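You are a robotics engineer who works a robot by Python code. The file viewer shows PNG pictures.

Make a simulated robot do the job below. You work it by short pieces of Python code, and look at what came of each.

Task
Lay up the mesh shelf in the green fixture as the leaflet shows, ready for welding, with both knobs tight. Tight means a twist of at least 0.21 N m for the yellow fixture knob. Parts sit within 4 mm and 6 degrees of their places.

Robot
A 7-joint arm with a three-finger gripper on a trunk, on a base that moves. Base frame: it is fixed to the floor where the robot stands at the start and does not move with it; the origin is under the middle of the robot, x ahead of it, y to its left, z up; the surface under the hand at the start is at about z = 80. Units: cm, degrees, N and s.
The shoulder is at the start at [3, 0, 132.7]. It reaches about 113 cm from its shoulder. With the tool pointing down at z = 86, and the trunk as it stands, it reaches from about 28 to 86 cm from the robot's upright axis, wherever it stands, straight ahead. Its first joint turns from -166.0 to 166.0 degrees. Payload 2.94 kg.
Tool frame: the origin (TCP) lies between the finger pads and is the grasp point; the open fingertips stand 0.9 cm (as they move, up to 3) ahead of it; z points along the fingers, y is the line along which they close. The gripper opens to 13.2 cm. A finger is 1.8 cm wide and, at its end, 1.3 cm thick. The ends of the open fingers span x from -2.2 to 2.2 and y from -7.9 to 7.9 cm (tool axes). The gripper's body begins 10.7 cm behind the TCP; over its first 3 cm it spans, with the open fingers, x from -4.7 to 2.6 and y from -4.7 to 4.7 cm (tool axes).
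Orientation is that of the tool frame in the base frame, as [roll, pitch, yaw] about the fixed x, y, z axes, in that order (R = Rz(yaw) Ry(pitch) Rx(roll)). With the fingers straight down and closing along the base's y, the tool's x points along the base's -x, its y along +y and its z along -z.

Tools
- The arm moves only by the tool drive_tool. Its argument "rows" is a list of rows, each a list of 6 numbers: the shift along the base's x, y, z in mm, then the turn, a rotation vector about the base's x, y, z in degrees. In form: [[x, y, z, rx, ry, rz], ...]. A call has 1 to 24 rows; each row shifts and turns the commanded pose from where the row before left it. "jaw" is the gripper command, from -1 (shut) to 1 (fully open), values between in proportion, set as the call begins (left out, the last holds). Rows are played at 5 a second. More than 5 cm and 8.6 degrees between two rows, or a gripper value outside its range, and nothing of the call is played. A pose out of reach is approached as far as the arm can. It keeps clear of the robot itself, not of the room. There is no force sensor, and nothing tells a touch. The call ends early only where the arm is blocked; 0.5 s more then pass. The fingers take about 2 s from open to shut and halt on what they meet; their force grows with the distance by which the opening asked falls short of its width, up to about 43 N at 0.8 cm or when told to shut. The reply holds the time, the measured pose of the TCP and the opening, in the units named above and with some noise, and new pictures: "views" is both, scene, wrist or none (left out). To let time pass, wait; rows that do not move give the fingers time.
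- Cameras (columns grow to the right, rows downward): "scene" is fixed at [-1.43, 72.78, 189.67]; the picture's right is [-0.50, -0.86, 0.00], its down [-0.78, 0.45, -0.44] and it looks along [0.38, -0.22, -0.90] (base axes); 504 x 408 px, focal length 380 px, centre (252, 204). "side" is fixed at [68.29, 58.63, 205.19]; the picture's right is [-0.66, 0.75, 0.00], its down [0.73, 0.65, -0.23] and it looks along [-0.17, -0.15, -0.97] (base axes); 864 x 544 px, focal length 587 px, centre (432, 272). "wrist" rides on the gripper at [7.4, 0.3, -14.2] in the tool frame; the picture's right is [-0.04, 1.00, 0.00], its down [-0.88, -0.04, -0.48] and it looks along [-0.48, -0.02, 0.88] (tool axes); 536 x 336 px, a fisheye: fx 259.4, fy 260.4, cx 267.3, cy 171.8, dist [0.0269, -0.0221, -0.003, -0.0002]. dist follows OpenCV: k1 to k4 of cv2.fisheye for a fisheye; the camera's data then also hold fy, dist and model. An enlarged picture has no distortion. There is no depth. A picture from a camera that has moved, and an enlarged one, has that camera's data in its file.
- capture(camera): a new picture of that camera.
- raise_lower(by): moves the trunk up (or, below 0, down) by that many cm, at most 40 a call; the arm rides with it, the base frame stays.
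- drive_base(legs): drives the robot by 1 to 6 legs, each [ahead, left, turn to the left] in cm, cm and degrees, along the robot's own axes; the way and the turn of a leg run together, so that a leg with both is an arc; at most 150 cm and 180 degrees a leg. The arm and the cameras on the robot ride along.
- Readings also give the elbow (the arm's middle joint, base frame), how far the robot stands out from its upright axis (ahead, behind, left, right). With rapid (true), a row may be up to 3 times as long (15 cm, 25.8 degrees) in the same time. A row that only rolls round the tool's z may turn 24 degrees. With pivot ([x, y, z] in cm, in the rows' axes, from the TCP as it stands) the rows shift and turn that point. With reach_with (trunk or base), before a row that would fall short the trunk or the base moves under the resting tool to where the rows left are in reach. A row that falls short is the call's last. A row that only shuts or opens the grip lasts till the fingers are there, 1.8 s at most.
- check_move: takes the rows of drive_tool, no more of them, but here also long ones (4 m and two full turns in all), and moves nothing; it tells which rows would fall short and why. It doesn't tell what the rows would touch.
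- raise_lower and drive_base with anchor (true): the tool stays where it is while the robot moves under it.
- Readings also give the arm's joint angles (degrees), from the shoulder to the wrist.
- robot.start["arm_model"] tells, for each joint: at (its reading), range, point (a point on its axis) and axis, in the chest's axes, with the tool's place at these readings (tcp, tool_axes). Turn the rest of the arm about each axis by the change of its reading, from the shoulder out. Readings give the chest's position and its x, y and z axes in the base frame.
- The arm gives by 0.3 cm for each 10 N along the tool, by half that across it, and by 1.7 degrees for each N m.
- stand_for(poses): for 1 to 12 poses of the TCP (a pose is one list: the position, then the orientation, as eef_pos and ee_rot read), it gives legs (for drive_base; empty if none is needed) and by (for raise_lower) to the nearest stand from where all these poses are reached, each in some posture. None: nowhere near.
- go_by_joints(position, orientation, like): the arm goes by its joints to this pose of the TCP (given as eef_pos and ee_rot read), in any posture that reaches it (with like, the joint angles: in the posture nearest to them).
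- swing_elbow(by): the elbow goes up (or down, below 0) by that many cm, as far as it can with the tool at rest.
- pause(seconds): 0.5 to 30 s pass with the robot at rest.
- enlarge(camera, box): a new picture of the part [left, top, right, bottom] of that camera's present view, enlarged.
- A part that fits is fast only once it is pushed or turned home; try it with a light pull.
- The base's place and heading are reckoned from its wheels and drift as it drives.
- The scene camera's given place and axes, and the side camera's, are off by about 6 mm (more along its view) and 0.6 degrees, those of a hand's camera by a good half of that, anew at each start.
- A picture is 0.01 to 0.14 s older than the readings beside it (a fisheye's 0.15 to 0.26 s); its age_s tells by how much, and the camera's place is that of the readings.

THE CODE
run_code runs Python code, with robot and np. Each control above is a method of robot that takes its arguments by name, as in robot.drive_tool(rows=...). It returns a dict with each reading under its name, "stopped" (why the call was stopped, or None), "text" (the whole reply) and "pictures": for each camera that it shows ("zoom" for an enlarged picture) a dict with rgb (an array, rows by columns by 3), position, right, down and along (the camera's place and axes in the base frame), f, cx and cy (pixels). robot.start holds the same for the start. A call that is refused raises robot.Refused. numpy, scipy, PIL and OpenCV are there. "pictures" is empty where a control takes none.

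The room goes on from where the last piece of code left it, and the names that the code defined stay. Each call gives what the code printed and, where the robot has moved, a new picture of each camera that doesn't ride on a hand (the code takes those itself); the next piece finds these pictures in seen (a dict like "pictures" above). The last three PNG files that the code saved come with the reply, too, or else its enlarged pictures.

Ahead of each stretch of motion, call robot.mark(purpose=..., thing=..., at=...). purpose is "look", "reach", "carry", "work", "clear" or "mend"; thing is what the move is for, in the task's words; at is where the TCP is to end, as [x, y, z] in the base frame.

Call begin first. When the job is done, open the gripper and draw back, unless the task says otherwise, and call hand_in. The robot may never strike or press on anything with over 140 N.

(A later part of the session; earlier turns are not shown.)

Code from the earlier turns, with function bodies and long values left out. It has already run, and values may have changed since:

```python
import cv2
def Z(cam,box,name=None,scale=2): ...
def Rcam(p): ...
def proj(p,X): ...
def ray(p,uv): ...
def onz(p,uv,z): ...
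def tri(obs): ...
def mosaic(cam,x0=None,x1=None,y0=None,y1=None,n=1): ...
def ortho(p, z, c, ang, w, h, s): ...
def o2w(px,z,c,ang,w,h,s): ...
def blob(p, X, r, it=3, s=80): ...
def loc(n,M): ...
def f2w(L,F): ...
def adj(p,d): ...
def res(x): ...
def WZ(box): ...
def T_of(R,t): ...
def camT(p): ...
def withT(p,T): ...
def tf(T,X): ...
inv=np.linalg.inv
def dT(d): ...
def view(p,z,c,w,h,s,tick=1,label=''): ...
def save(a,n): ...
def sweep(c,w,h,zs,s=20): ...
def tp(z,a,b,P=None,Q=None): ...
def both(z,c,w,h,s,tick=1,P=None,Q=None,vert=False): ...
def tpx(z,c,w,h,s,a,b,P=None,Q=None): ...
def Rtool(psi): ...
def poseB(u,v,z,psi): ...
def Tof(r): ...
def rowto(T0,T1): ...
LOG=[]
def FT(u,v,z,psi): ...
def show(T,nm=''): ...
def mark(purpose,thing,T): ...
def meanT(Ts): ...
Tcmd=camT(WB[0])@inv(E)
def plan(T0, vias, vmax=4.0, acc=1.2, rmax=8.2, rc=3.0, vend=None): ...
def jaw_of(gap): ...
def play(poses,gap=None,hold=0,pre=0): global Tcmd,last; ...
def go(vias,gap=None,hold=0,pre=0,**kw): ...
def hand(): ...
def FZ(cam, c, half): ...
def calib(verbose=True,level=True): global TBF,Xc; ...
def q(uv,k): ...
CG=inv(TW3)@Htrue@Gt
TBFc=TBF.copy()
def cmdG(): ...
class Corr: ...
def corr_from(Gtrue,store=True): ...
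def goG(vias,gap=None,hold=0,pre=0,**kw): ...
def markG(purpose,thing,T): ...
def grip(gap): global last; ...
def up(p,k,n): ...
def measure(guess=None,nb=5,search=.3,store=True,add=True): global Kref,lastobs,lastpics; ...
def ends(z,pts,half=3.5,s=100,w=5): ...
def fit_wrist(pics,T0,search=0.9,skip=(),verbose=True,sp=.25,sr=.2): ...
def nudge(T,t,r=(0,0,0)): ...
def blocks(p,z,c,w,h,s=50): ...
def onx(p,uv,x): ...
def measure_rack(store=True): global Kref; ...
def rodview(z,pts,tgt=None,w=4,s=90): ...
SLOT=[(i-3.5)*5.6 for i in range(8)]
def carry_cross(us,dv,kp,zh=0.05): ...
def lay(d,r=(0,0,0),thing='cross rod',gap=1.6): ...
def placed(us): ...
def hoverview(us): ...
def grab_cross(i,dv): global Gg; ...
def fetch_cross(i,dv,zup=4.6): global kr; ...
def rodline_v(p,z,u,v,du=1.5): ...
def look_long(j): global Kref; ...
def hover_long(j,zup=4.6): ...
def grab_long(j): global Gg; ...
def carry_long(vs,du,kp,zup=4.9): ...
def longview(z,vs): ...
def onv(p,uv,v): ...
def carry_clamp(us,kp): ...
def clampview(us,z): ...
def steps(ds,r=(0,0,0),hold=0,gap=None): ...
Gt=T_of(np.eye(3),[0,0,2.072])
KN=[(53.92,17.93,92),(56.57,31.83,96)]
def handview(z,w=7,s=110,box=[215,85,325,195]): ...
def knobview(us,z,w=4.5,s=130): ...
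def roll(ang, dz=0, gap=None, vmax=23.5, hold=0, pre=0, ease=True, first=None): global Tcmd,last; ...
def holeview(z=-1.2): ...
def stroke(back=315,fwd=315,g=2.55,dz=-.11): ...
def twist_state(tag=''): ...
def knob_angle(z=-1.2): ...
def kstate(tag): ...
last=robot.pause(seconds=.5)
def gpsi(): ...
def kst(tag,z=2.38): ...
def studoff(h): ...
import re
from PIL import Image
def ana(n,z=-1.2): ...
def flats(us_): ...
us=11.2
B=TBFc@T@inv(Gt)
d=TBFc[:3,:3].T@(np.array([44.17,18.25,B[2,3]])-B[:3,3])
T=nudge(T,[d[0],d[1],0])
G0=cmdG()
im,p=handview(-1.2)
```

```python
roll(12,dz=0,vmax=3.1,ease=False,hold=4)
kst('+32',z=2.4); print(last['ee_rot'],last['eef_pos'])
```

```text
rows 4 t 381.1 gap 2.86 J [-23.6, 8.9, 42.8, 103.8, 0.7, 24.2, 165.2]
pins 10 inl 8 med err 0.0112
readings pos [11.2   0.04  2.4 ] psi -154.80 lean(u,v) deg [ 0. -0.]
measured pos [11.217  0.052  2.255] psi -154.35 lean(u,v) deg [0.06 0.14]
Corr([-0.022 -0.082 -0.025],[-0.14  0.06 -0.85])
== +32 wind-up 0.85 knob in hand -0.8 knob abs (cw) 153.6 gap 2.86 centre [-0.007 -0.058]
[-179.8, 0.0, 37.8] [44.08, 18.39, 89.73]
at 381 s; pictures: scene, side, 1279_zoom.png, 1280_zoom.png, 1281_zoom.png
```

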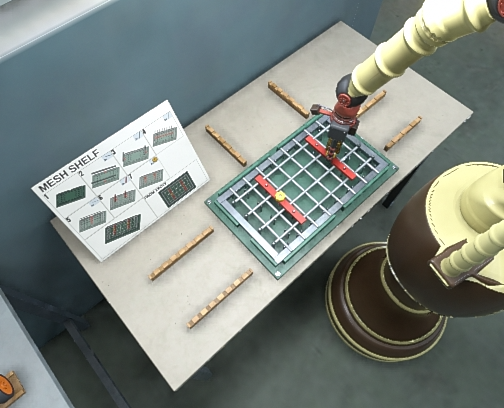

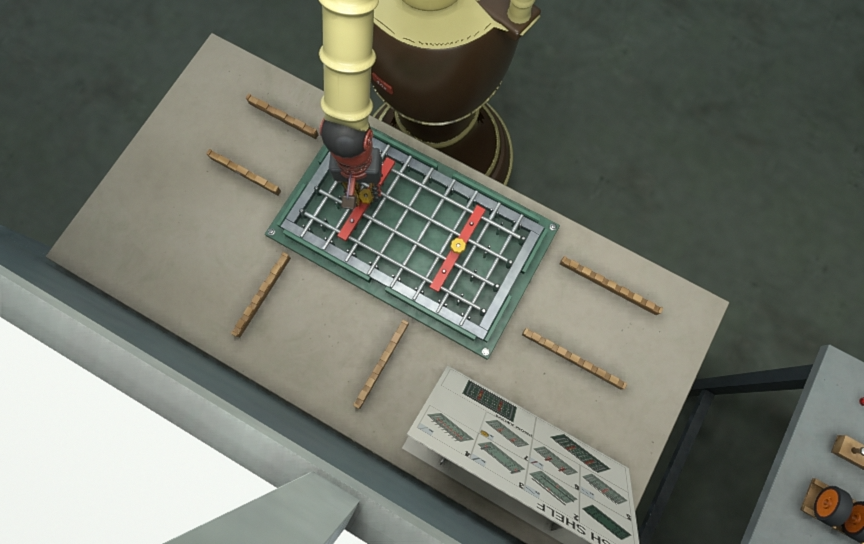

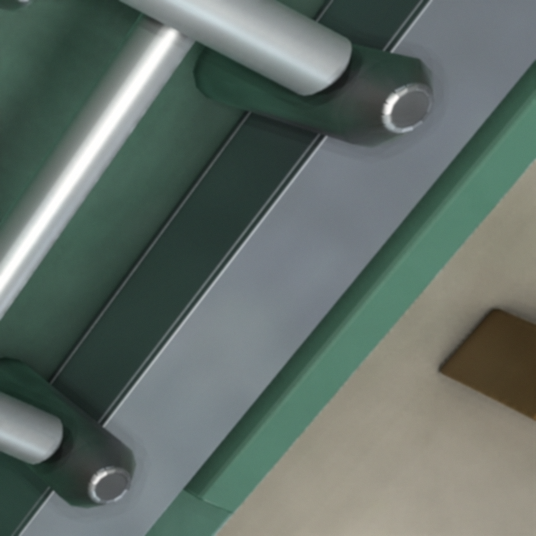

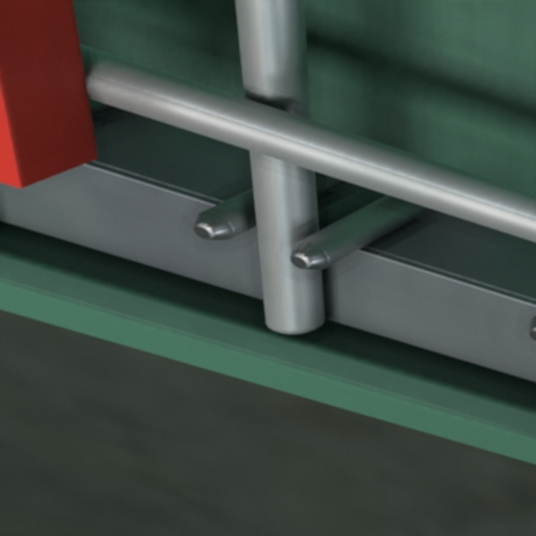

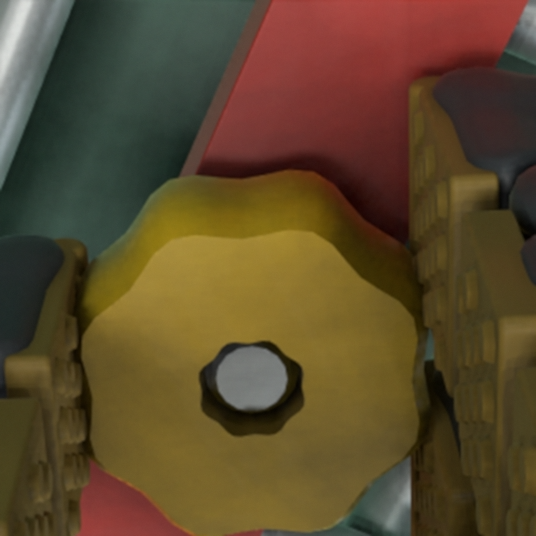

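```python
boxes=[[100,40,200,140],[330,20,430,120],[200,10,300,110],[100,140,190,230],[350,120,450,220]]
pre=[WZ(b) for b in boxes]
markG('clear','let go of the first yellow knob',cmdG())
grip(4.3)
robot.capture(camera='wrist')
post=[WZ(b) for b in boxes]
kst('released',z=2.35); print(last['ee_rot'],last['eef_pos'],last['joint angles'])
A_=[];B_=[]
for a,b in zip(pre,post):
    ia=withT(a,inv(CG)); ib=withT(b,inv(CG))
    ga=cv2.cvtColor(a['rgb'],cv2.COLOR_RGB2GRAY); gb=cv2.cvtColor(b['rgb'],cv2.COLOR_RGB2GRAY)
    pts=cv2.goodFeaturesToTrack(ga,60,.05,15,blockSize=9)
    p2,st,er=cv2.calcOpticalFlowPyrLK(ga,gb,pts,None,winSize=(31,31),maxLevel=3)
    for u0,u1,s_ in zip(pts[:,0],p2[:,0],st[:,0]):
        if s_:
            o=[]
            for p,u in((ia,u0),(ib,u1)):
                dv=np.array(p['along'])+np.array(p['right'])*(u[0]-p['cx'])/p['f']+np.array(p['down'])*(u[1]-p['cy'])/p['f']
                t=(2.35+.3-p['position'][2])/dv[2]; o.append((np.array(p['position'])+t*dv)[:2])
            A_.append(o[0]);B_.append(o[1])
A_=np.array(A_);B_=np.array(B_)
M,inl=cv2.estimateAffinePartial2D(A_,B_,ransacReprojThreshold=.03); print(len(A_),inl.sum(),'rot',np.degrees(np.arctan2(M[1,0],M[0,0])),'shift',M[:,2])
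save(holeview(),'h.png')
```

```text
grip t 382.3 gap 4.27 None
pins 16 inl 13 med err 0.0166
readings pos [11.2   0.04  2.35] psi -154.80 lean(u,v) deg [ 0. -0.]
measured pos [11.304  0.014  2.391] psi -155.29 lean(u,v) deg [-0.07 -0.13]
Corr([-0.11  -0.044 -0.161],[ 0.13 -0.07  0.09])
== released wind-up -0.09 knob in hand -1.8 knob abs (cw) 153.5 gap 4.27 centre [ 0.059 -0.127]
[-179.8, 0.1, 36.7] [44.15, 18.16, 89.76] [-23.6, 9.0, 42.8, 103.7, 0.6, 24.4, 166.4]
147 114 rot -1.103494169156073 shift [ 0.074 -0.073]
at 382 s; pictures: scene, side, h.png
```

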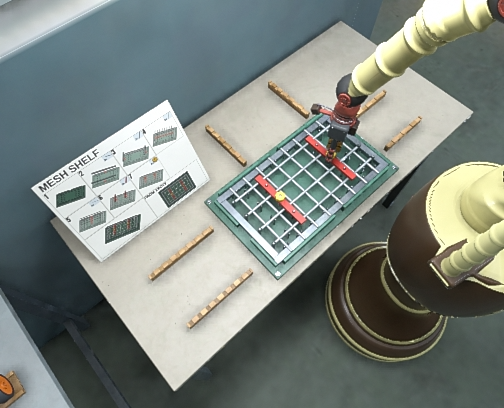

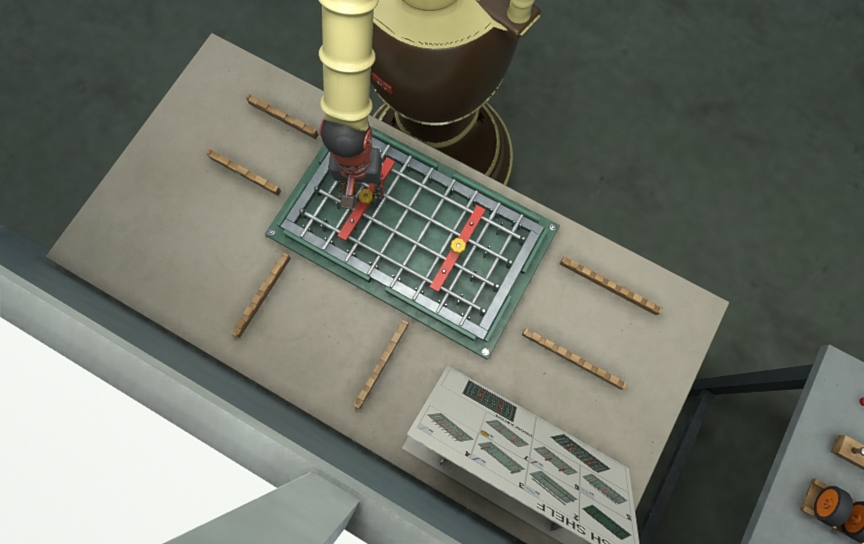

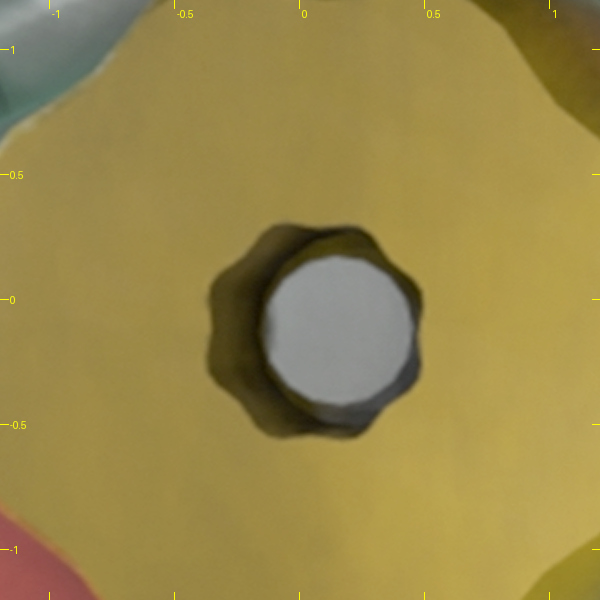

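```python
G0=cmdG(); T=FT(34,2,20,psi=-140)
markG('clear','hands clear of the fixture',T)
r=goG([nudge(G0,[0,0,12]),T],gap=13.0,vmax=4,acc=1.4,vend=1.2,rc=7,hold=1)
print(r['eef_pos'],r['finger_gap'])
def big(cam,z,box=None,s=26):
    p=FZ(cam,[0,0,z],31); return view(p,z,(0,0),58,40,s,5)
try:
    save(big('side',0),'a.png'); save(big('scene',0),'b.png')
except Exception as e: print(e)
print(SLOT)
```

```text
rows 12 t 385.3 gap 13.03 J [4.6, -0.9, 30.8, 102.9, 0.3, 47.0, 123.1]
[50.86, -3.69, 107.46] 13.03
[-19.599999999999998, -14.0, -8.399999999999999, -2.8, 2.8, 8.399999999999999, 14.0, 19.599999999999998]
at 385 s; pictures: scene, side, a.png, b.png
```

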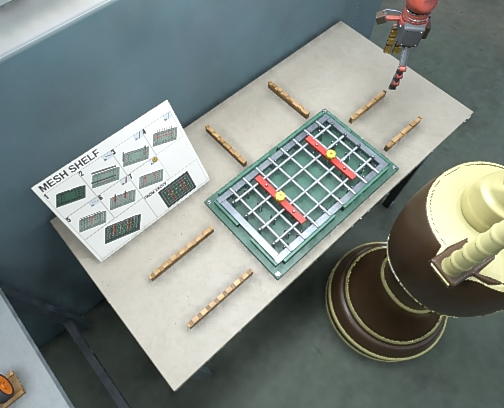

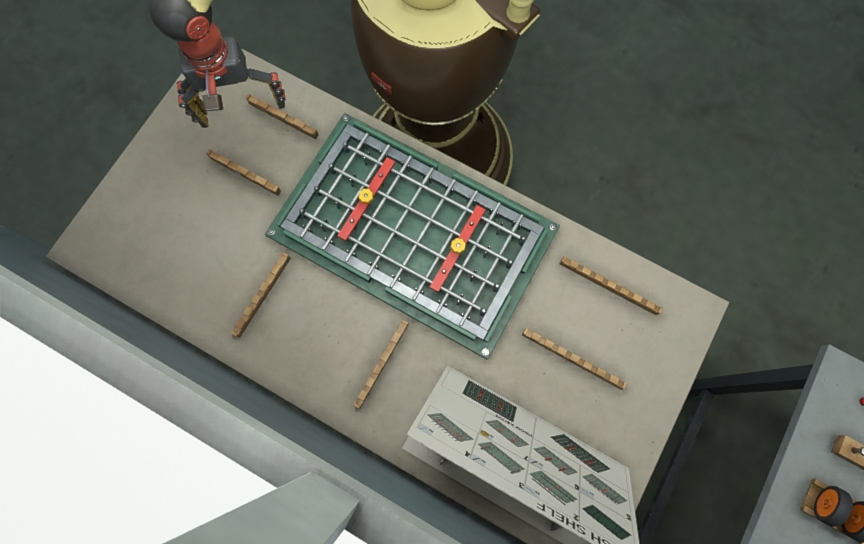

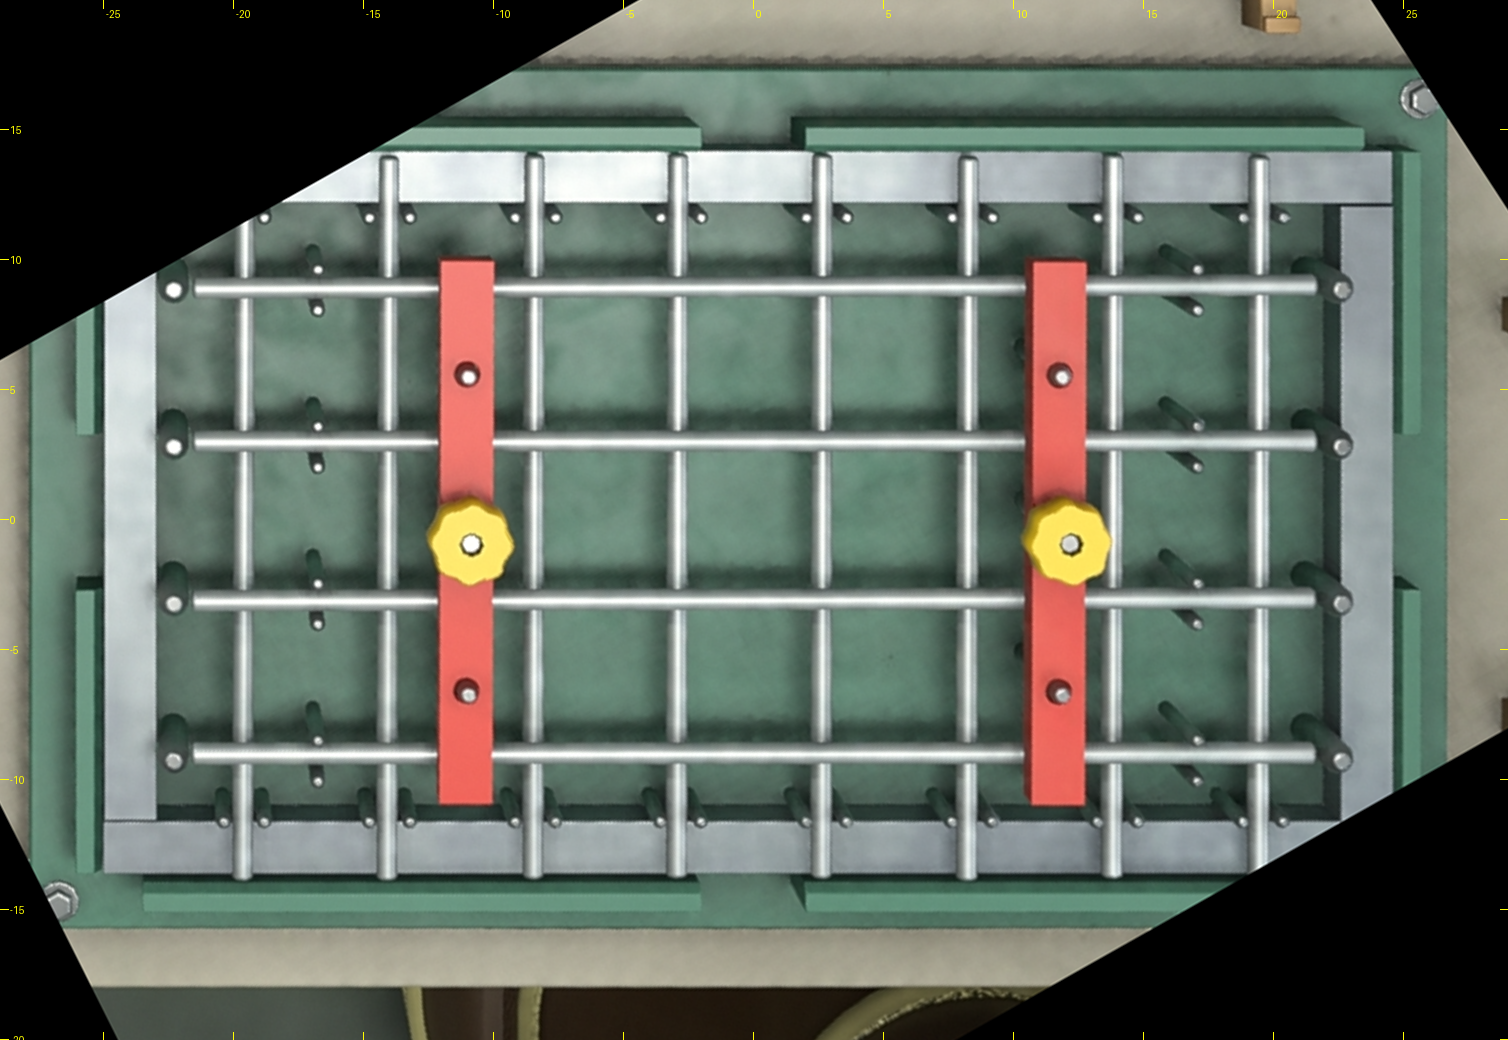

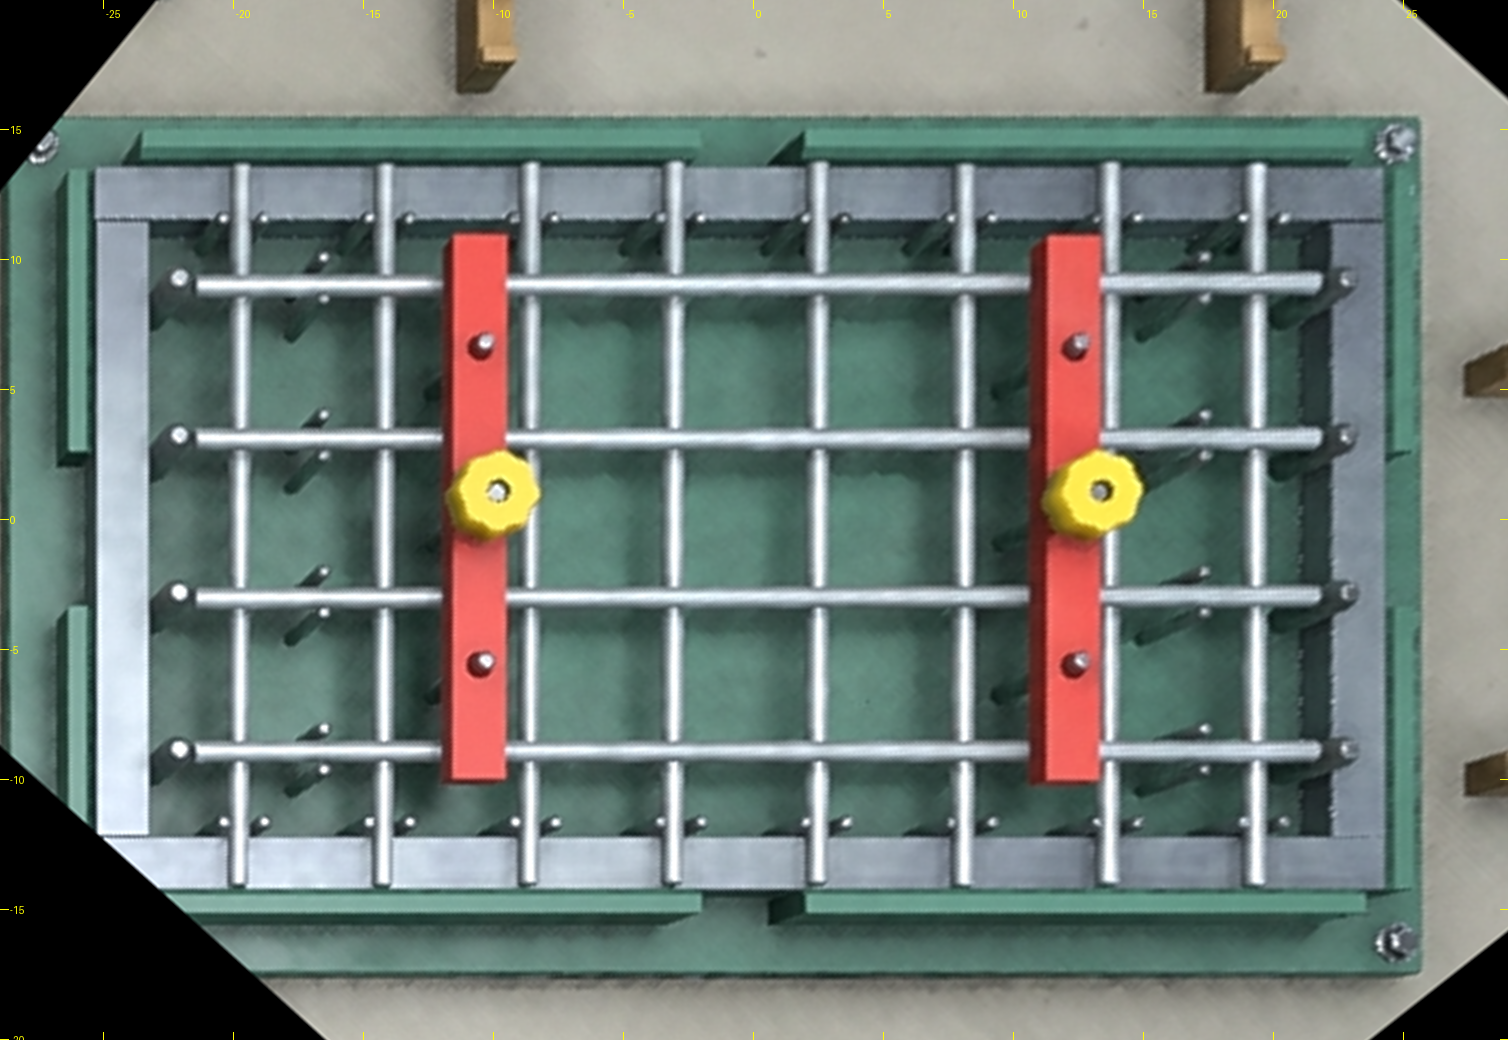

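```python
flats(-11.2); flats(11.2)
now=robot.capture(camera='side')['pictures']['side']['rgb']; st=robot.start['pictures']['side']['rgb']
save(np.vstack([st,now]),'a.png')
z=robot.enlarge(camera='scene',box=[25,90,220,270])['pictures']['zoom']['rgb']; save(np.array(Image.fromarray(z).resize((z.shape[1]*2,z.shape[0]*2),Image.LANCZOS)),'b.png')
save(np.array(Image.open('leaf.png').convert('RGB')),'c.png')
```

```text
-11.2 lobe dir 40.7 flat psi -116.8 centre [-0.007  0.003]
11.2 lobe dir 3.7 flat psi -108.8 centre [-0.008  0.008]
at 385 s; pictures: a.png, b.png, c.png
```

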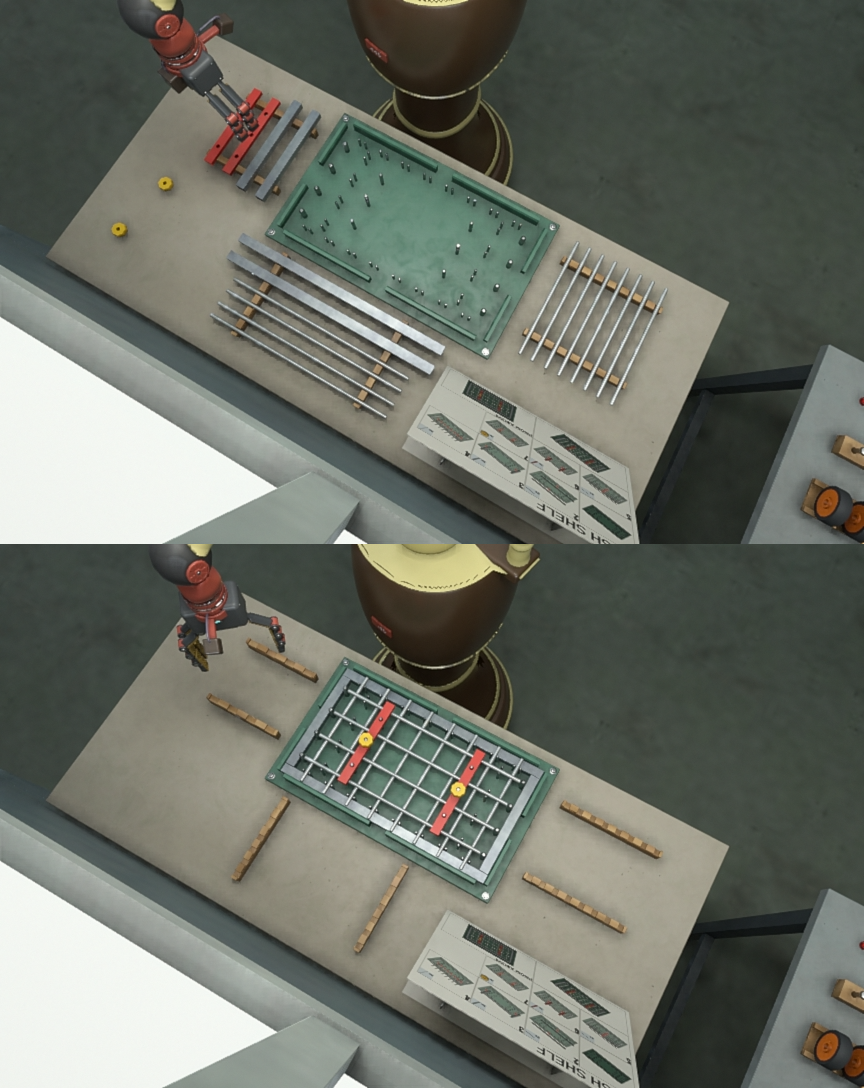

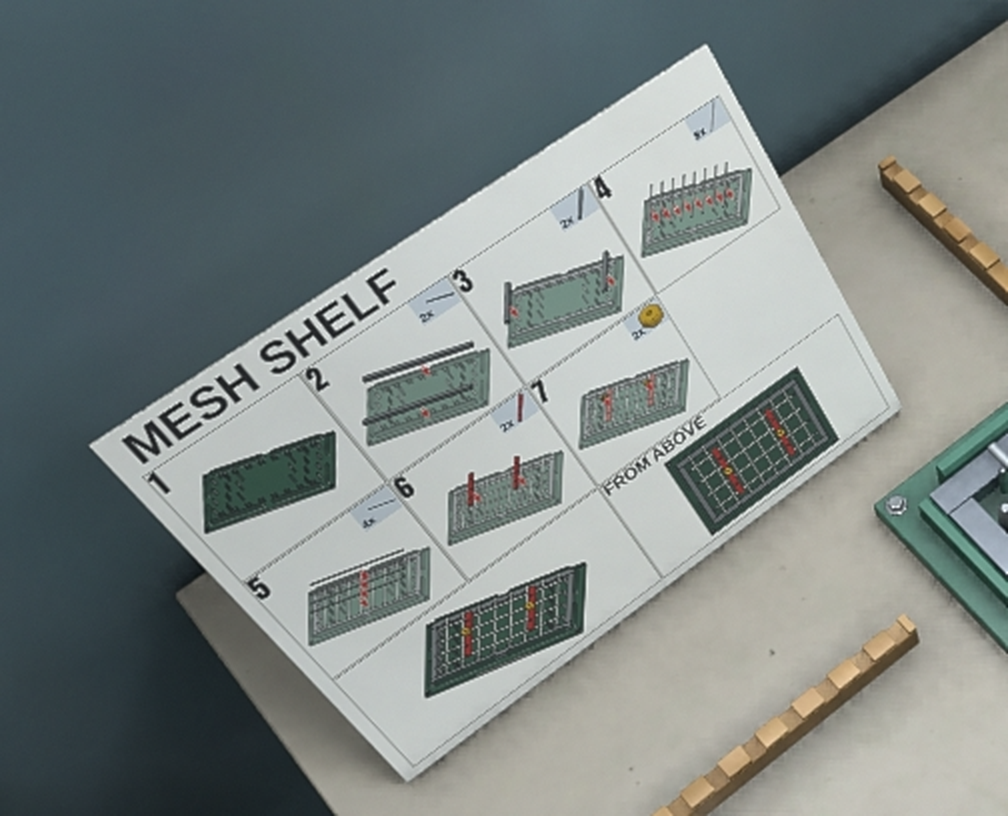

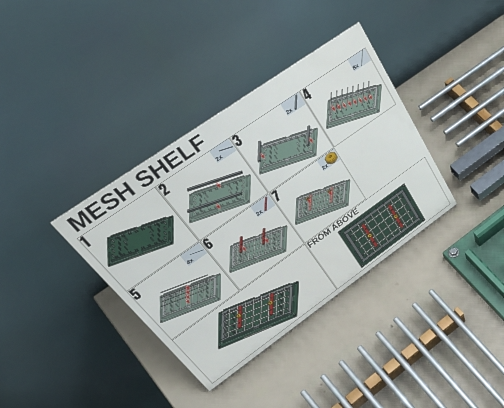

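Request:
hand_in()

```text
Handed in.
```

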